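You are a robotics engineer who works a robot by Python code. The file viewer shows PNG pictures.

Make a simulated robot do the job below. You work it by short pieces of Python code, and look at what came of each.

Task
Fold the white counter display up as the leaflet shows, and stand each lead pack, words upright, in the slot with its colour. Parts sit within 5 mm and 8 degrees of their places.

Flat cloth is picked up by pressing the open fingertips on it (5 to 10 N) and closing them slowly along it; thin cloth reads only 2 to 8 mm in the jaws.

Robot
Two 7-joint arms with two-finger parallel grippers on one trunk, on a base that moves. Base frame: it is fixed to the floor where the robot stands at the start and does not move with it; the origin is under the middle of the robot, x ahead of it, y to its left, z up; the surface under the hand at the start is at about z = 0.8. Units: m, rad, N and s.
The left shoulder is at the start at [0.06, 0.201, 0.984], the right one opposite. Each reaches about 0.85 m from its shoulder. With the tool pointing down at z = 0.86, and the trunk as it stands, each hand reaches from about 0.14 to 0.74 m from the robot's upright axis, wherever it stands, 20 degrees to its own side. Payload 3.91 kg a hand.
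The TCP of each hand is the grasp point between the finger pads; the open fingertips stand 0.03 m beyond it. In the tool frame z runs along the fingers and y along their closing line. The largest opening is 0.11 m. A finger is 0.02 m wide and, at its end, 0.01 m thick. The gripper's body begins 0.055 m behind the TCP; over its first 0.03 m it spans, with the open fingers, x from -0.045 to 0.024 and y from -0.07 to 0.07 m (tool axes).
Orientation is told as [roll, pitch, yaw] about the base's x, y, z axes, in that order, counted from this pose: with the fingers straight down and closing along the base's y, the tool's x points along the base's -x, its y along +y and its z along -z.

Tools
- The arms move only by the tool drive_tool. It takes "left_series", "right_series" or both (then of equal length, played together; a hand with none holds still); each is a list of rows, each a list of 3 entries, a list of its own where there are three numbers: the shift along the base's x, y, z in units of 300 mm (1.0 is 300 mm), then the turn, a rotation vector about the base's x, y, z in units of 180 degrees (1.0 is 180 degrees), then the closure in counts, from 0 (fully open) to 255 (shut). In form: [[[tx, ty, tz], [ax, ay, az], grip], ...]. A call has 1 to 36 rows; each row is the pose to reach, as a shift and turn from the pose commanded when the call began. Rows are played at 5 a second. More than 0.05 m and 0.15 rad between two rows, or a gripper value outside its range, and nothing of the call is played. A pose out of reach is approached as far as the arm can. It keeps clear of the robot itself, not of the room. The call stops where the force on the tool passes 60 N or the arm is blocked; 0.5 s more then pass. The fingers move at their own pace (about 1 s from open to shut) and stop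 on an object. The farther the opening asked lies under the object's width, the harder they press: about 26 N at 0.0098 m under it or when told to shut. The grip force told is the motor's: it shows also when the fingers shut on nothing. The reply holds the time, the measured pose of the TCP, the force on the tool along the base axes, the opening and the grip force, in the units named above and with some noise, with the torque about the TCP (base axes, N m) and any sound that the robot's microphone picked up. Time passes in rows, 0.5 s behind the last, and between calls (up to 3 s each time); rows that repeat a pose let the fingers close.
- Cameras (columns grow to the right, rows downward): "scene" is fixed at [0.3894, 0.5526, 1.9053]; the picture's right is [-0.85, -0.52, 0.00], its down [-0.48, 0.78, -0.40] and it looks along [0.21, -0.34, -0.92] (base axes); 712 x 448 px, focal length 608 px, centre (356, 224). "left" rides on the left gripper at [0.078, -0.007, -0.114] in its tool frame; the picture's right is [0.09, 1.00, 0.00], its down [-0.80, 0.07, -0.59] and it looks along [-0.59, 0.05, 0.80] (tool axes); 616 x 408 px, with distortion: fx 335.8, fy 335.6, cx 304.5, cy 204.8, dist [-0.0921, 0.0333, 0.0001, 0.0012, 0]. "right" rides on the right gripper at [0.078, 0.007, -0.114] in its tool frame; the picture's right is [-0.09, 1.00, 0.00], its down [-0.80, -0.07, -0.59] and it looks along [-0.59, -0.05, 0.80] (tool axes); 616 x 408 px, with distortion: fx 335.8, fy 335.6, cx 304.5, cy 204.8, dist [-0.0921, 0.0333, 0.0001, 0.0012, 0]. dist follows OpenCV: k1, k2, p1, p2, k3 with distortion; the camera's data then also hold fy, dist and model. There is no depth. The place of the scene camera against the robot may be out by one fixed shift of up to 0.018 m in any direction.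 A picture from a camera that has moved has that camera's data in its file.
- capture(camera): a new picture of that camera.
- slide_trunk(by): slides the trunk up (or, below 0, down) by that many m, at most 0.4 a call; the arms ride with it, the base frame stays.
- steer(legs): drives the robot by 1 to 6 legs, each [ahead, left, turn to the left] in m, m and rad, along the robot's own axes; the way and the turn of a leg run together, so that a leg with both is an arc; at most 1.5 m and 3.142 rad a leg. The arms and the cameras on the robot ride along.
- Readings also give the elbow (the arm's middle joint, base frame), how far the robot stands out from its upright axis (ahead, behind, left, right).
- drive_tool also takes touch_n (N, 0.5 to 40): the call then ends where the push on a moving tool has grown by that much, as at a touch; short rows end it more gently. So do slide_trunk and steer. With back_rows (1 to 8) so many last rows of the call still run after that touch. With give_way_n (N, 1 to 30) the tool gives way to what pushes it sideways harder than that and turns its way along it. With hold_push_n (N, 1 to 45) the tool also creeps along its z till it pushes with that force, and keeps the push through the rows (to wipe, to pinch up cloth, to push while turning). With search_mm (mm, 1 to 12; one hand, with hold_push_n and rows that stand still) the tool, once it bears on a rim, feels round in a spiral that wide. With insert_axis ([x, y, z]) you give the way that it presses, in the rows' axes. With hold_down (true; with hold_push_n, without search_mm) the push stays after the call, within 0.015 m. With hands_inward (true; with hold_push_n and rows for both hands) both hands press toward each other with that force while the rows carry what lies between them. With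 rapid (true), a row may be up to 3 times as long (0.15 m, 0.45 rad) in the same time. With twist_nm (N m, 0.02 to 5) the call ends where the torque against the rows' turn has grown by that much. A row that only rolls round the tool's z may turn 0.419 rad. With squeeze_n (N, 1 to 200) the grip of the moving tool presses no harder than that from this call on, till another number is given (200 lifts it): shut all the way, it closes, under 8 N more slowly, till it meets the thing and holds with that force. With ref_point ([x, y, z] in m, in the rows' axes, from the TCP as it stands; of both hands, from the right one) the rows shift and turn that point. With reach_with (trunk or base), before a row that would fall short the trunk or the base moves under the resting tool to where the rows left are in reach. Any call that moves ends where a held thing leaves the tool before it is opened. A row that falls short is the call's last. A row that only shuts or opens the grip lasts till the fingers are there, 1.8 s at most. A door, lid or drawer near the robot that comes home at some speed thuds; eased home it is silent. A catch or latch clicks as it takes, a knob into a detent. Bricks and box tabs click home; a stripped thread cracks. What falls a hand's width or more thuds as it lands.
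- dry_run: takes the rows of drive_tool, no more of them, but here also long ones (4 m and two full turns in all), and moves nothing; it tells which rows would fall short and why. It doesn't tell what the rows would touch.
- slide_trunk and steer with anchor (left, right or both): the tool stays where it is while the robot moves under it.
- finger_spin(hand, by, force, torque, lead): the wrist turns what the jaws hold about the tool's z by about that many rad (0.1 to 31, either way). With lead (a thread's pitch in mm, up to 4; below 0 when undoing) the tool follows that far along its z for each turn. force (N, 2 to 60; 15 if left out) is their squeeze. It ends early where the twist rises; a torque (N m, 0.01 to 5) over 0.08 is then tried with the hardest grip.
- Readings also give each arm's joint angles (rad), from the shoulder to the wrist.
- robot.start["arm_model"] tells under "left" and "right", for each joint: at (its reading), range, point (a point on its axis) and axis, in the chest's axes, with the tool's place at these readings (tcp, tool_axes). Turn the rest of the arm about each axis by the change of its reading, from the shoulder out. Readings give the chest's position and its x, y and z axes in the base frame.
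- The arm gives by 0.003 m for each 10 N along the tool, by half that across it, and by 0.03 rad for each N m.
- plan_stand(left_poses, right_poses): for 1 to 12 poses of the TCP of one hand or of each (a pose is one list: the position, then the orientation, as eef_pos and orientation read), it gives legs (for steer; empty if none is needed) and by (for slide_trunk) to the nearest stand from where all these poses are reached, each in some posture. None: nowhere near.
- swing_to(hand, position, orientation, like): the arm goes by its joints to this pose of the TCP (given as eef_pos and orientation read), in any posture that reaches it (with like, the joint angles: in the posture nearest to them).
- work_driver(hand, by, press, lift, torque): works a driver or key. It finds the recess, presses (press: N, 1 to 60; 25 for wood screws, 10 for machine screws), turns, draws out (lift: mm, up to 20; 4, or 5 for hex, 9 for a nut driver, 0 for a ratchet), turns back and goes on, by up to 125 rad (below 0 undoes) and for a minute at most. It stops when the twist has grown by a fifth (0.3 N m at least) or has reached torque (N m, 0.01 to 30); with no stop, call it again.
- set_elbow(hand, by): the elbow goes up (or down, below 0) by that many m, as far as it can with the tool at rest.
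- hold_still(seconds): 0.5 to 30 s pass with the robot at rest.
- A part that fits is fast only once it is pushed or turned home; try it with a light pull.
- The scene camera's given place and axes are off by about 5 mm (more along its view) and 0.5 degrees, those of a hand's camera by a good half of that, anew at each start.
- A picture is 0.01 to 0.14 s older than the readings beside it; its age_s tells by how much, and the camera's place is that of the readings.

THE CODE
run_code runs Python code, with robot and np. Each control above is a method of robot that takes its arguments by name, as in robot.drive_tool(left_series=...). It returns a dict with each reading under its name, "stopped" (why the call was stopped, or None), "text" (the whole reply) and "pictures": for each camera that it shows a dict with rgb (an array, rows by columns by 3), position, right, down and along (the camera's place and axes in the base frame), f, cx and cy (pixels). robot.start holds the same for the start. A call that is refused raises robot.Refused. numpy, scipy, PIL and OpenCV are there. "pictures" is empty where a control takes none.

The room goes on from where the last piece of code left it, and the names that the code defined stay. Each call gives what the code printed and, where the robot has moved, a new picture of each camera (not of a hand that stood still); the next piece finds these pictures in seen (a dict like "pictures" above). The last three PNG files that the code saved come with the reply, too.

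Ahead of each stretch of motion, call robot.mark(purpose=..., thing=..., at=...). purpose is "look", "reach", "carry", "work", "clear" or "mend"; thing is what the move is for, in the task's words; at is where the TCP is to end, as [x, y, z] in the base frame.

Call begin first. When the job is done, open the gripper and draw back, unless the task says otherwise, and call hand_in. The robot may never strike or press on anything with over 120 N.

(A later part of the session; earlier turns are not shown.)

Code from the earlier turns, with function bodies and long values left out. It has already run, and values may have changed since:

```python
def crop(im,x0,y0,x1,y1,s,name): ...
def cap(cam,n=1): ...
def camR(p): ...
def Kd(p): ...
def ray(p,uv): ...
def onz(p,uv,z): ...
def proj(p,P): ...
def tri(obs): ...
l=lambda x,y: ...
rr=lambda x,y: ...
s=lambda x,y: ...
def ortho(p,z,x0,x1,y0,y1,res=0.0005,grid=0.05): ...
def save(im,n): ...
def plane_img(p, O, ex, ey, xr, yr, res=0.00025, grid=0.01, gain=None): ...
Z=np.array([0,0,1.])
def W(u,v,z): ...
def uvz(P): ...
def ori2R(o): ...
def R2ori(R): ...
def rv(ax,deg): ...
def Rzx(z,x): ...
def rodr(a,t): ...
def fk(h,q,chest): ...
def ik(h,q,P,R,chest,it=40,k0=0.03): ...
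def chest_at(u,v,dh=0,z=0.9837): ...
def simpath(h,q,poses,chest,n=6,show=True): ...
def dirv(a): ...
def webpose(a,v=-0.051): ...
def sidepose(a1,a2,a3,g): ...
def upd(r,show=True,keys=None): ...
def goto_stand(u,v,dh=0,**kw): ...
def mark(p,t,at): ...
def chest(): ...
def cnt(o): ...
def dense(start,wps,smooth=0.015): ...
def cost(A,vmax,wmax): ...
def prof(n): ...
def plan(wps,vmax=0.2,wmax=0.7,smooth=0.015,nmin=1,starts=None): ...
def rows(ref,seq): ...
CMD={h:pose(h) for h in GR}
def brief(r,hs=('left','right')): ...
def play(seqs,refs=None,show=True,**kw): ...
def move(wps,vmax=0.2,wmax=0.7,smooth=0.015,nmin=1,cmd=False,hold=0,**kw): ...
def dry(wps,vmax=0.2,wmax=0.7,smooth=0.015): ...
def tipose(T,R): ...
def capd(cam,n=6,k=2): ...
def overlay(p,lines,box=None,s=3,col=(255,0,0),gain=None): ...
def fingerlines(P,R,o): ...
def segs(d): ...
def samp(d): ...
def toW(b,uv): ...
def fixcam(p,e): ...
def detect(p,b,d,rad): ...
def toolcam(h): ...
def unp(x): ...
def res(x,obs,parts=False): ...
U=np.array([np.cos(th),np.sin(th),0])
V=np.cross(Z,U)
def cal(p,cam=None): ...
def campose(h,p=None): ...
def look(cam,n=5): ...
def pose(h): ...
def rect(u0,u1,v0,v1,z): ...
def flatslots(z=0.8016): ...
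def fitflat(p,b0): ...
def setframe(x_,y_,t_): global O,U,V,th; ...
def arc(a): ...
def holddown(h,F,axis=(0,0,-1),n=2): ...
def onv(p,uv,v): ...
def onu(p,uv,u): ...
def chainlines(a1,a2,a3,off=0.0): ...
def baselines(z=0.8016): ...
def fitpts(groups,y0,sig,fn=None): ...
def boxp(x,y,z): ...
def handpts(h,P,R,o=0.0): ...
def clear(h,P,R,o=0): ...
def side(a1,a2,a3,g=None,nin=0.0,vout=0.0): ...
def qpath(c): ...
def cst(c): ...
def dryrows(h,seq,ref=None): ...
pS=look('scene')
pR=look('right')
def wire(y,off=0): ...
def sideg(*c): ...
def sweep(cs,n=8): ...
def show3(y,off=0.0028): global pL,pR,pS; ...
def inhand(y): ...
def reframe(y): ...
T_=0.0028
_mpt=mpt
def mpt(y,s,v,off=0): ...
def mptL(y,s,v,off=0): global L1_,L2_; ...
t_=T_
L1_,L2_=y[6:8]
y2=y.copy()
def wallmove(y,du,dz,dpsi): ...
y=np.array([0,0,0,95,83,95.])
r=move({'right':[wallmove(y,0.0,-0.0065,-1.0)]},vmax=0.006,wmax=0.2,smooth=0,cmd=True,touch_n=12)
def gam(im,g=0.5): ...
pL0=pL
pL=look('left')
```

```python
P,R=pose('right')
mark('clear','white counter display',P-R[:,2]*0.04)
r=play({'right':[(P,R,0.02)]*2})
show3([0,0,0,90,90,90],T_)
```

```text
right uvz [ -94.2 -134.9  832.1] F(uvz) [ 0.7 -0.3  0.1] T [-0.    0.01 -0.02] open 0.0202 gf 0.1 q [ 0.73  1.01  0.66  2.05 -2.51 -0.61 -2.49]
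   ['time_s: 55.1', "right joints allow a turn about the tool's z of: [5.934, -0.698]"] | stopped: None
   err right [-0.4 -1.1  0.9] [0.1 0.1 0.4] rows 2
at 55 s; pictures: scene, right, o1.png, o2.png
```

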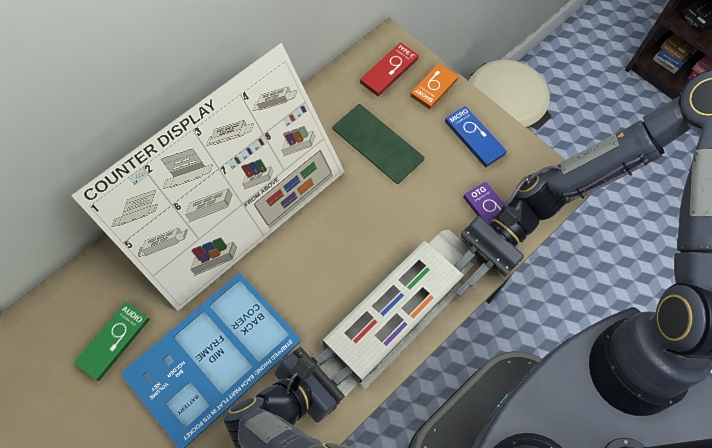

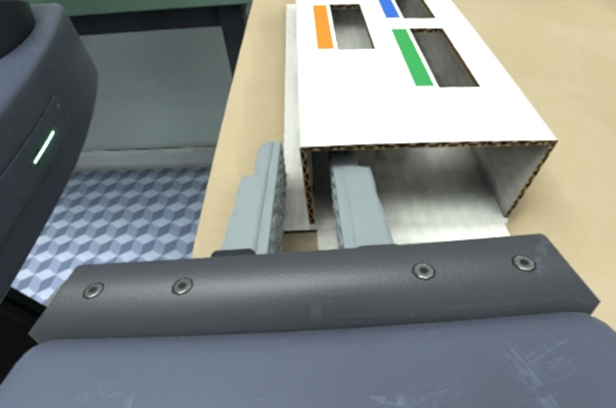

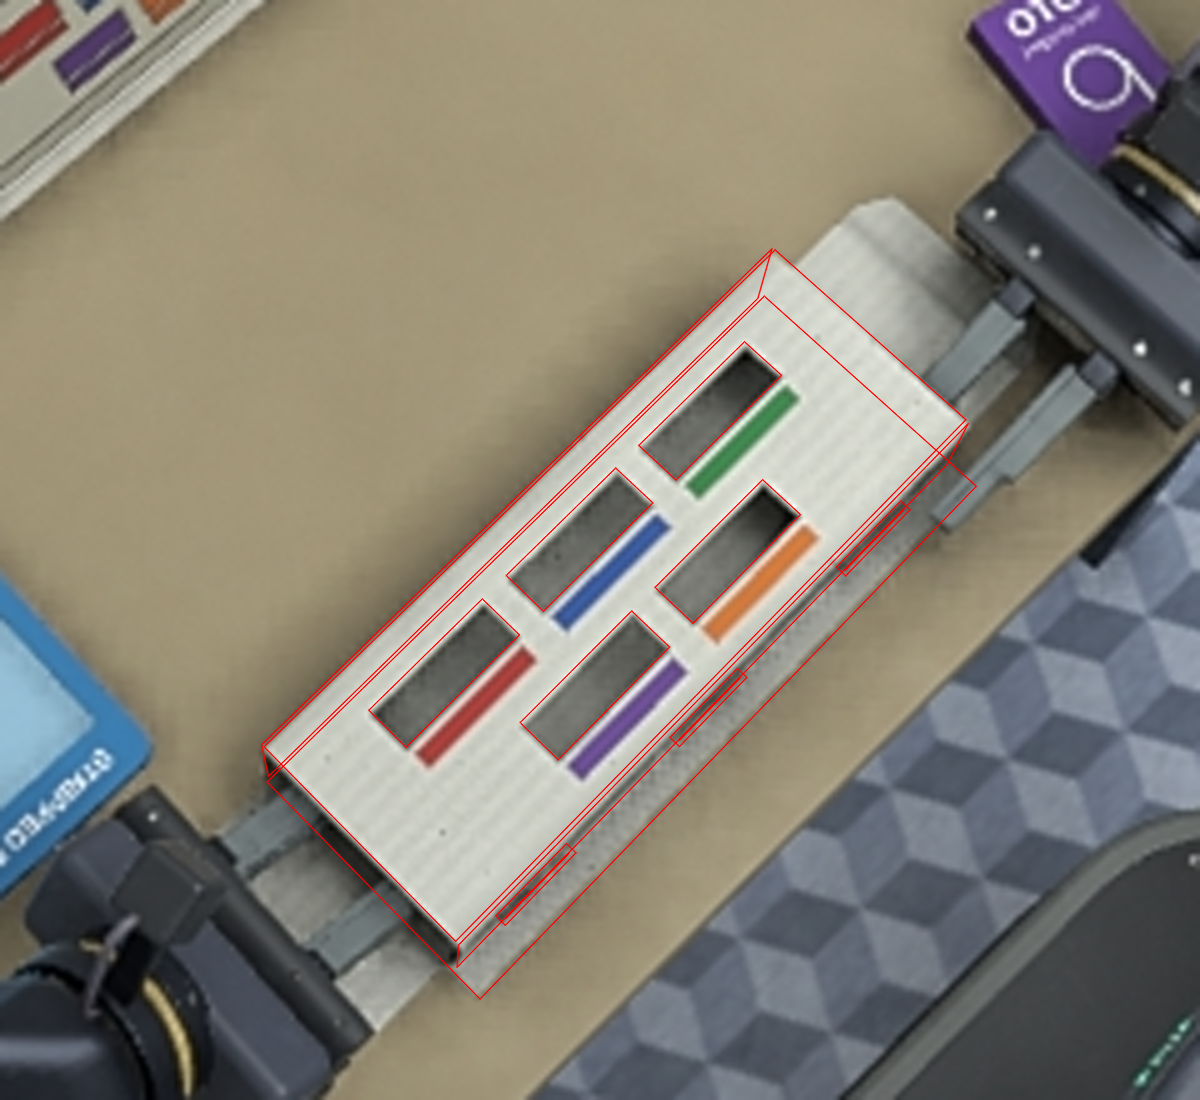

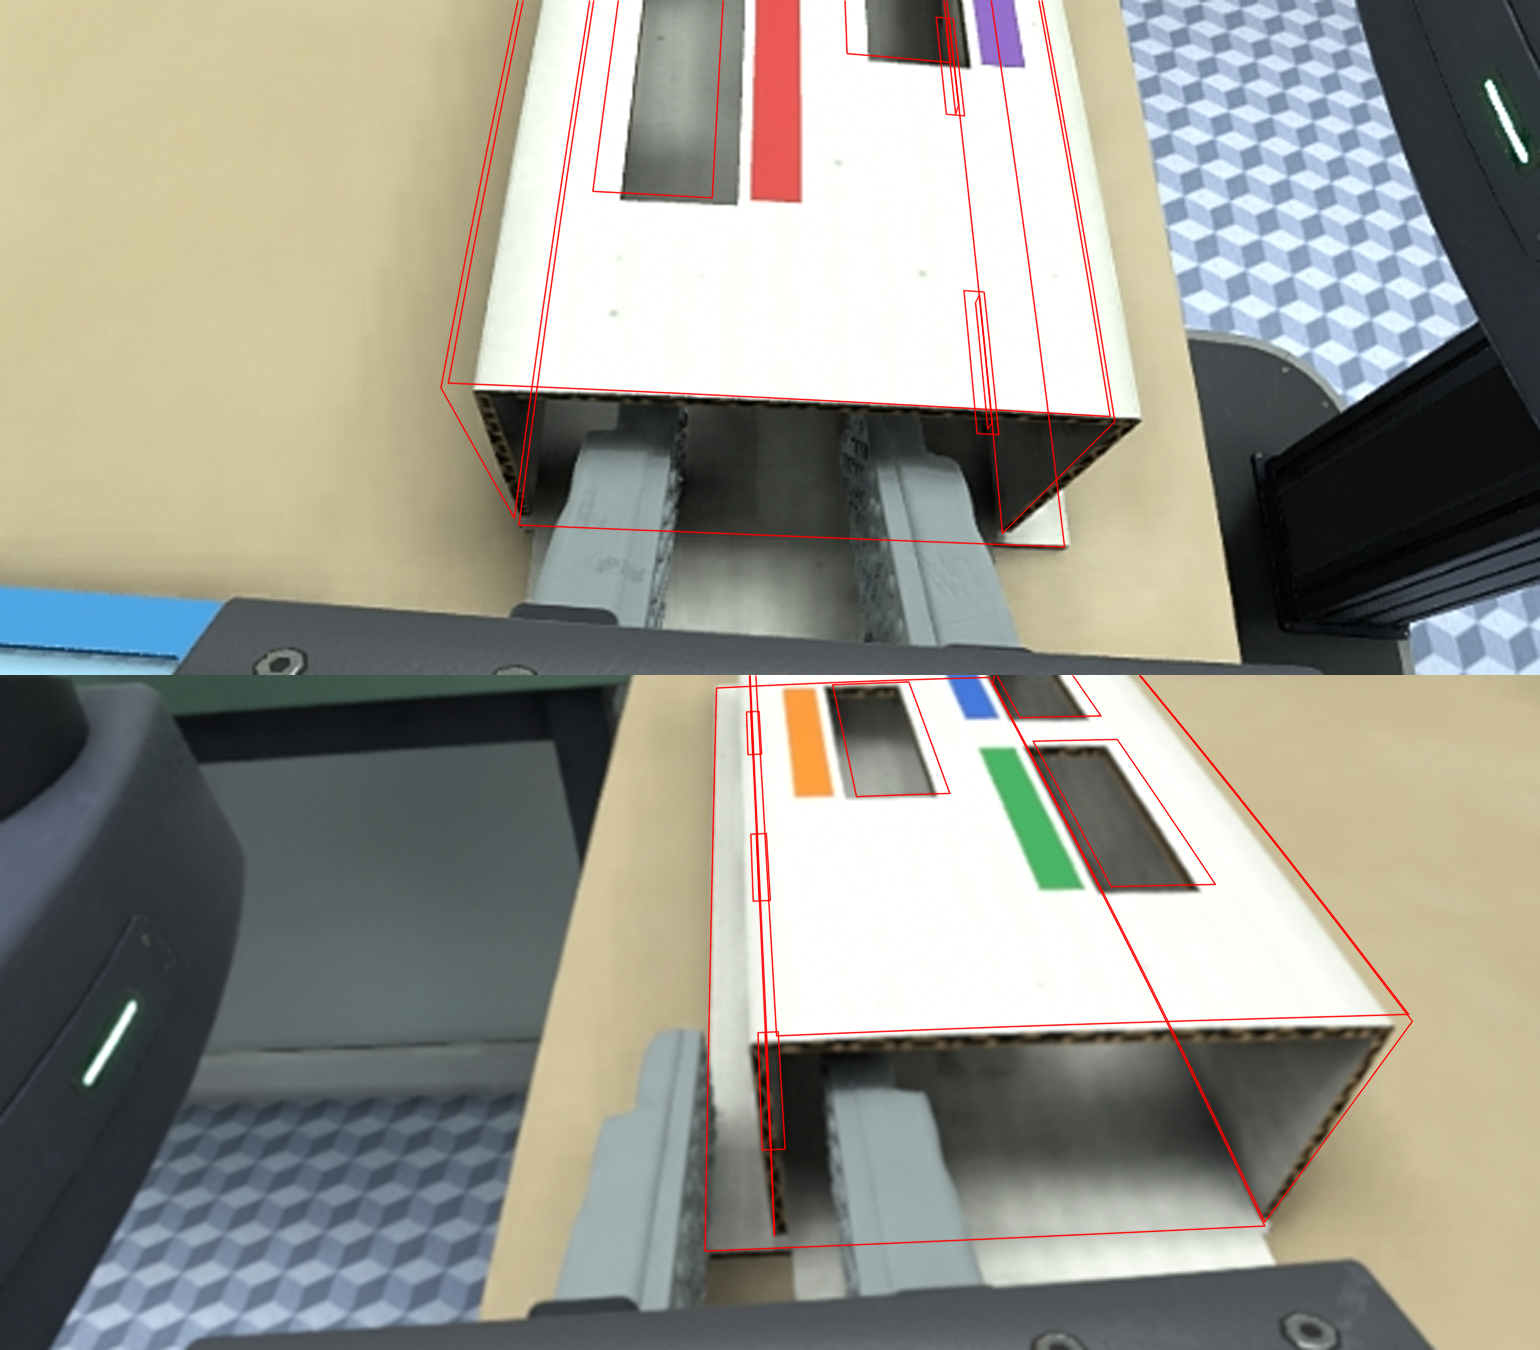

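```python
P,R=CMD['right']
mark('work','white counter display',P+U*0.003)
y=np.array([0,0,0,94,86,94.])
s_=[(P,R,0.0)]+[wallmove(y,0,0,-a) for a in (1,2.2,3.5,4.8,6)]
r=play({'right':s_},refs=CMD)
pLa=look('left')
r=play({'right':[wallmove(y,0,0,1.5)[:2]+(0.016,)]*2},refs=CMD)
show3([0,0,0,90,90,90],T_);save(overlay(pLa,wire([0,0,0,90,90,90],T_),(0,0,616,270),2.5),'o1.png')
```

```text
right uvz [ -92.6 -133.2  832. ] F(uvz) [-3.8 -1.8  8.4] T [ 0.13 -0.59  0.01] open 0.0036 gf 25.9 q [ 0.7   1.    0.64  2.03 -2.48 -0.64 -2.4 ]
   ['time_s: 57.1', "right joints allow a turn about the tool's z of: [5.76, -0.873]"] | stopped: None
   err right [-1.9  0.6  0.9] [ 0.2 -0.4 -0.7] rows 6
right uvz [ -91.8 -133.8  830.1] F(uvz) [-2.1 -1.3  1.9] T [-0.    0.05  0.07] open 0.0165 gf 0.5 q [ 0.7   1.    0.64  2.04 -2.48 -0.63 -2.41]
   ['time_s: 58.8', "right joints allow a turn about the tool's z of: [5.76, -0.873]"] | stopped: None
   err right [-0.4  0.  -1.1] [ 0.1  1.  -0.7] rows 2
at 59 s; pictures: scene, right, o2.png, o1.png
```

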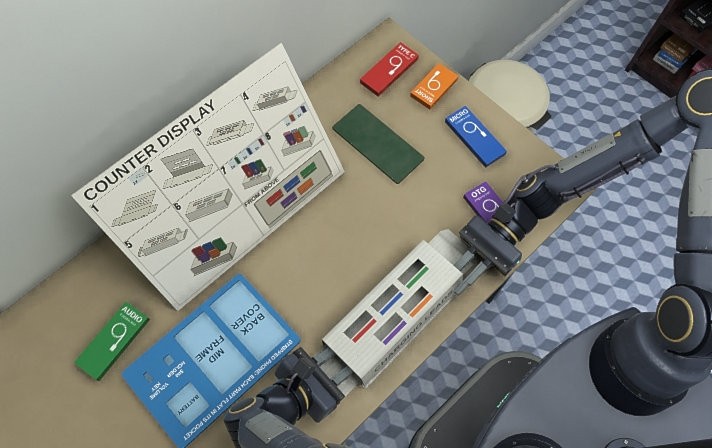

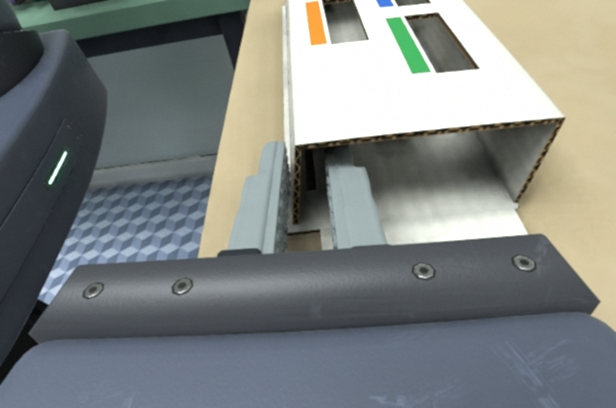

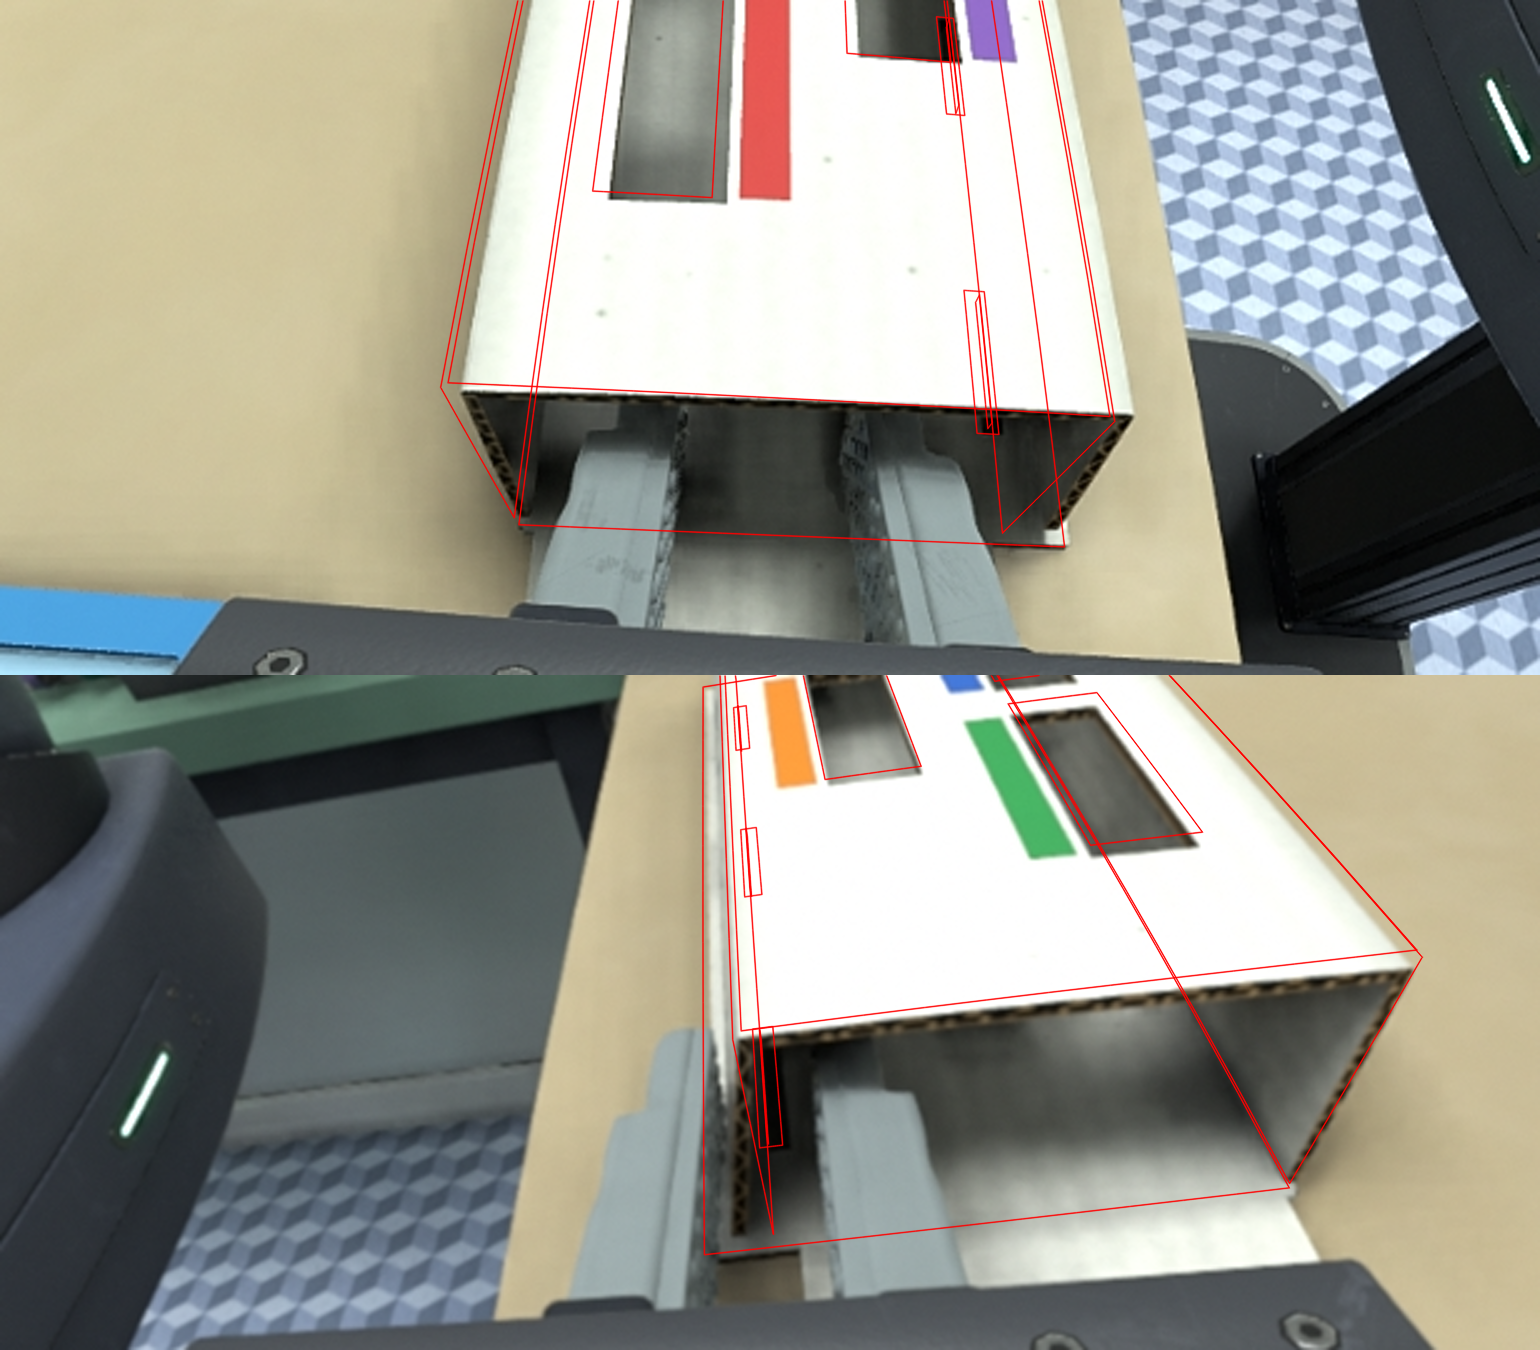

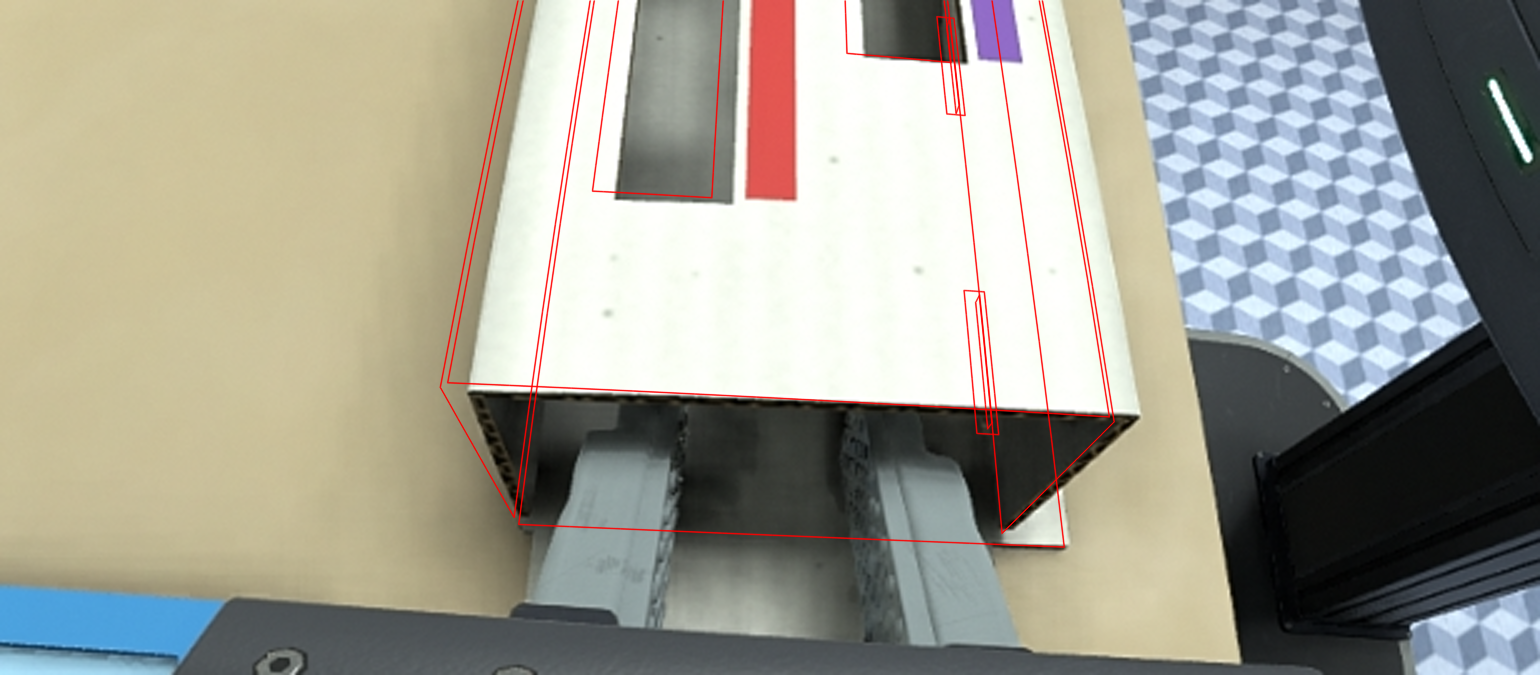

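```python
P,R=CMD['right']
mark('mend','white counter display',P)
R1=rv(-V,1.0)@R
r=play({'right':[(P,R,0.0),(P+Z*0.002,R,0.0),(P+Z*0.0045+U*0.0005,R1,0.0),(P+Z*0.006+U*0.001,R1,0.0)]},refs=CMD)
show3([0,0,0,90,85,95],T_)
save(np.vstack([overlay(pL,[],(170,0,490,240),4),overlay(pR,[],(260,0,580,240),4)]),'o1.png')
```

```text
right uvz [ -90.3 -133.9  837.1] F(uvz) [-1.2 -0.9  0.1] T [-0.03  0.11  0.5 ] open 0.0023 gf 25.2 q [ 0.7   0.98  0.64  2.03 -2.48 -0.64 -2.41]
   ['time_s: 60.5', "right joints allow a turn about the tool's z of: [5.76, -0.873]"] | stopped: None
   err right [ 0.1 -0.1 -0. ] [-0.1  1.  -0.3] rows 4
at 60 s; pictures: scene, right, o2.png, o1.png
```

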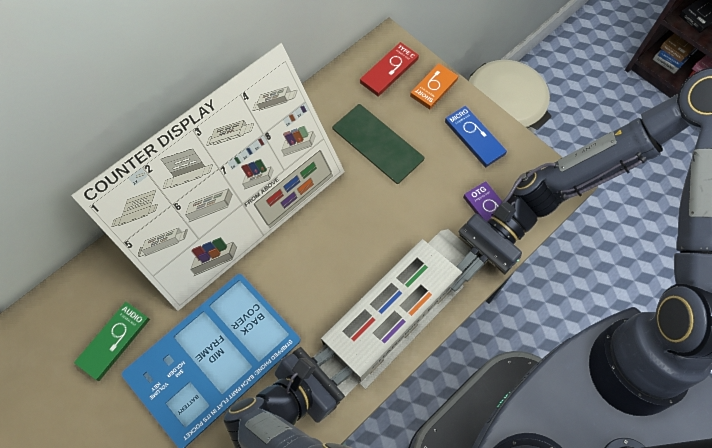

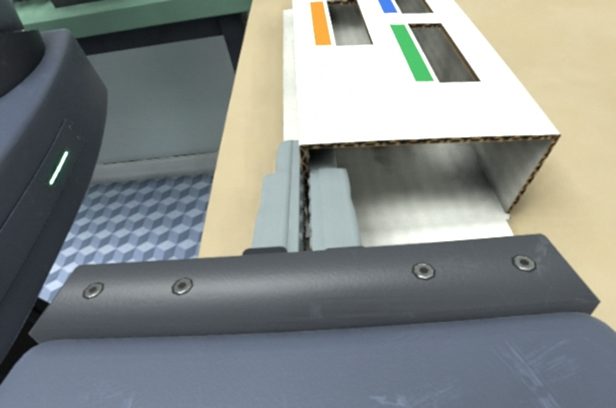

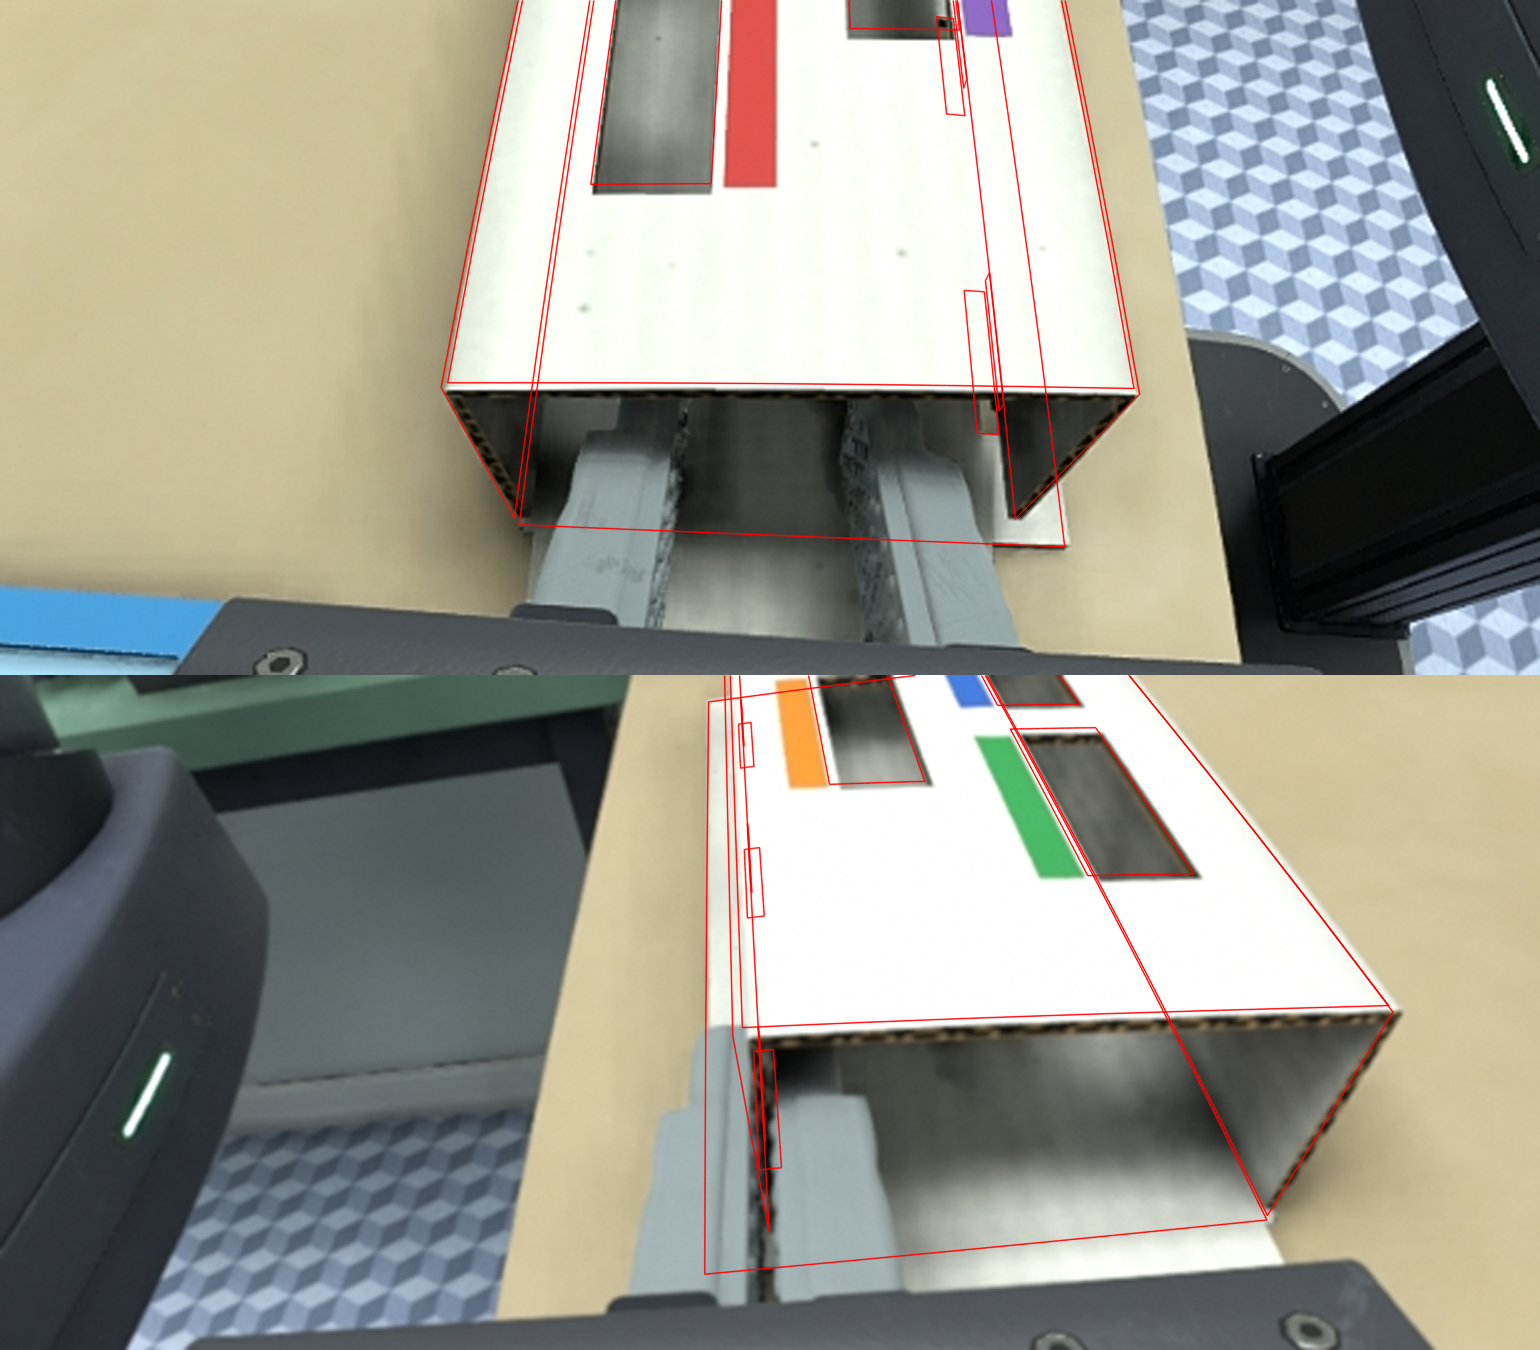

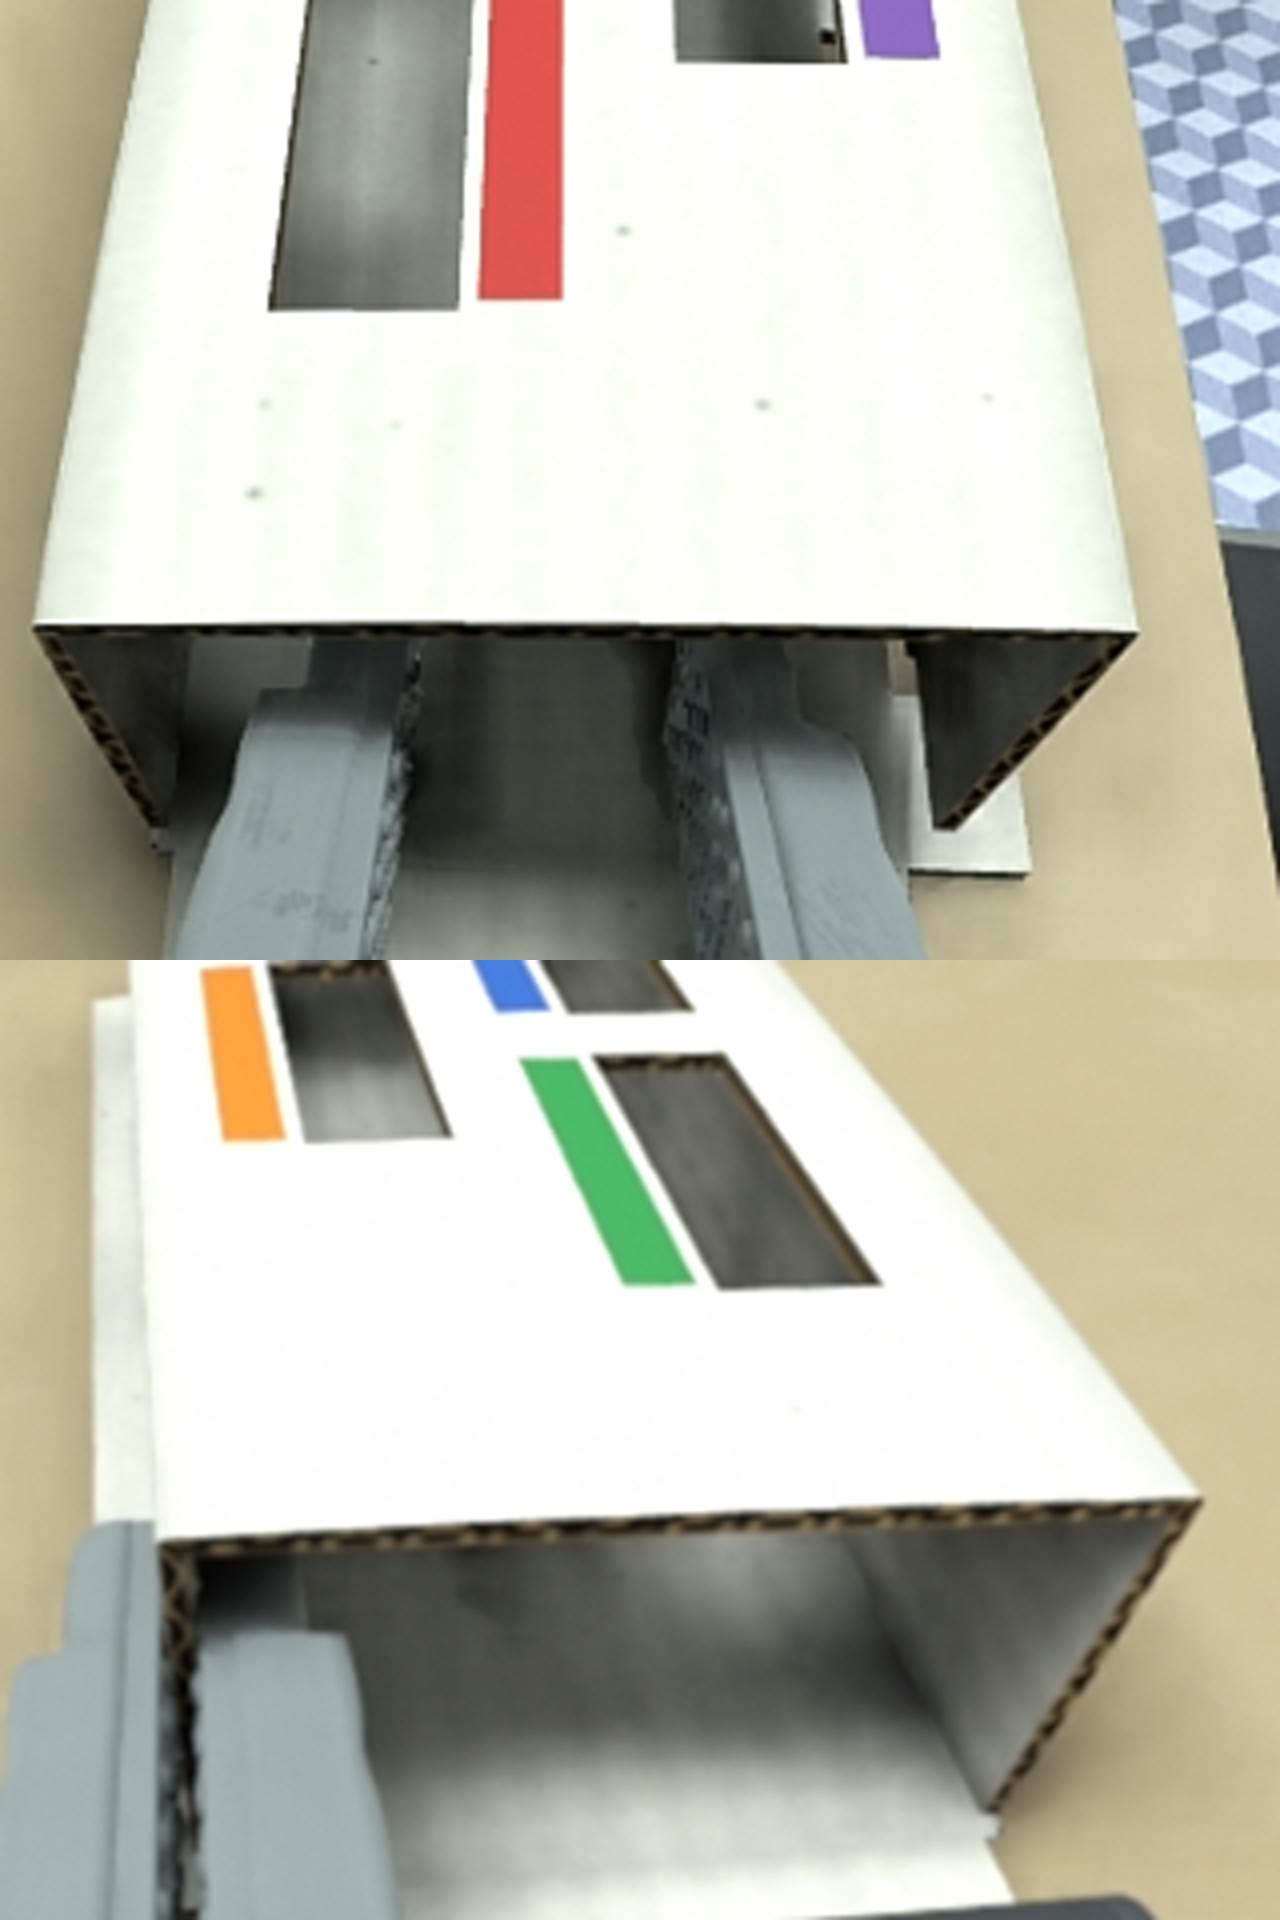

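```python
y=np.array([0,0,0,90,85,95.])
r=move({'right':[wallmove(y,-0.0002,-0.0105,0)]},vmax=0.008,wmax=0.2,smooth=0,cmd=True,touch_n=14);brief(r,['left'])
if 'click' in r['text']:
    P,R=pose('right');mark('clear','white counter display',P-R[:,2]*0.04)
    r=play({'right':[(P,R,0.022)]*2})
show3([0,0,0,90,90,90],T_)
```

```text
right uvz [ -90.4 -134.1  828.2] F(uvz) [-1.7 -1.8  5.5] T [-0.05 -0.1   0.43] open 0.0023 gf 25.7 q [ 0.7   1.01  0.63  2.03 -2.49 -0.63 -2.43]
   ['time_s: 62.5', "right joints allow a turn about the tool's z of: [5.934, -0.873]", 'heard: click, click, click'] | stopped: None
   err right [ 0.2 -0.3  1.5] [-0.2  0.5 -0.3] rows 9
left uvz [-45.1 133.5 826.8] F(uvz) [ 0.2  0.1 35.4] T [-0.69  0.12  0.02] open 0.0303 gf 0.0 q [ 0.4   0.68 -0.18  1.76  0.71  1.21  0.58]
   ['time_s: 62.5', "right joints allow a turn about the tool's z of: [5.934, -0.873]", 'heard: click, click, click'] | stopped: None
right uvz [ -89.1 -134.3  827.6] F(uvz) [0.  0.7 0.3] T [-0.05 -0.02  0.02] open 0.0225 gf 0.1 q [ 0.7   1.01  0.63  2.02 -2.5  -0.64 -2.43]
   ['time_s: 64.2', "right joints allow a turn about the tool's z of: [5.934, -0.873]"] | stopped: None
   err right [ 1.3 -0.2 -0.5] [-0.  -0.2  0.5] rows 2
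at 64 s; pictures: scene, right, o1.png, o2.png
```

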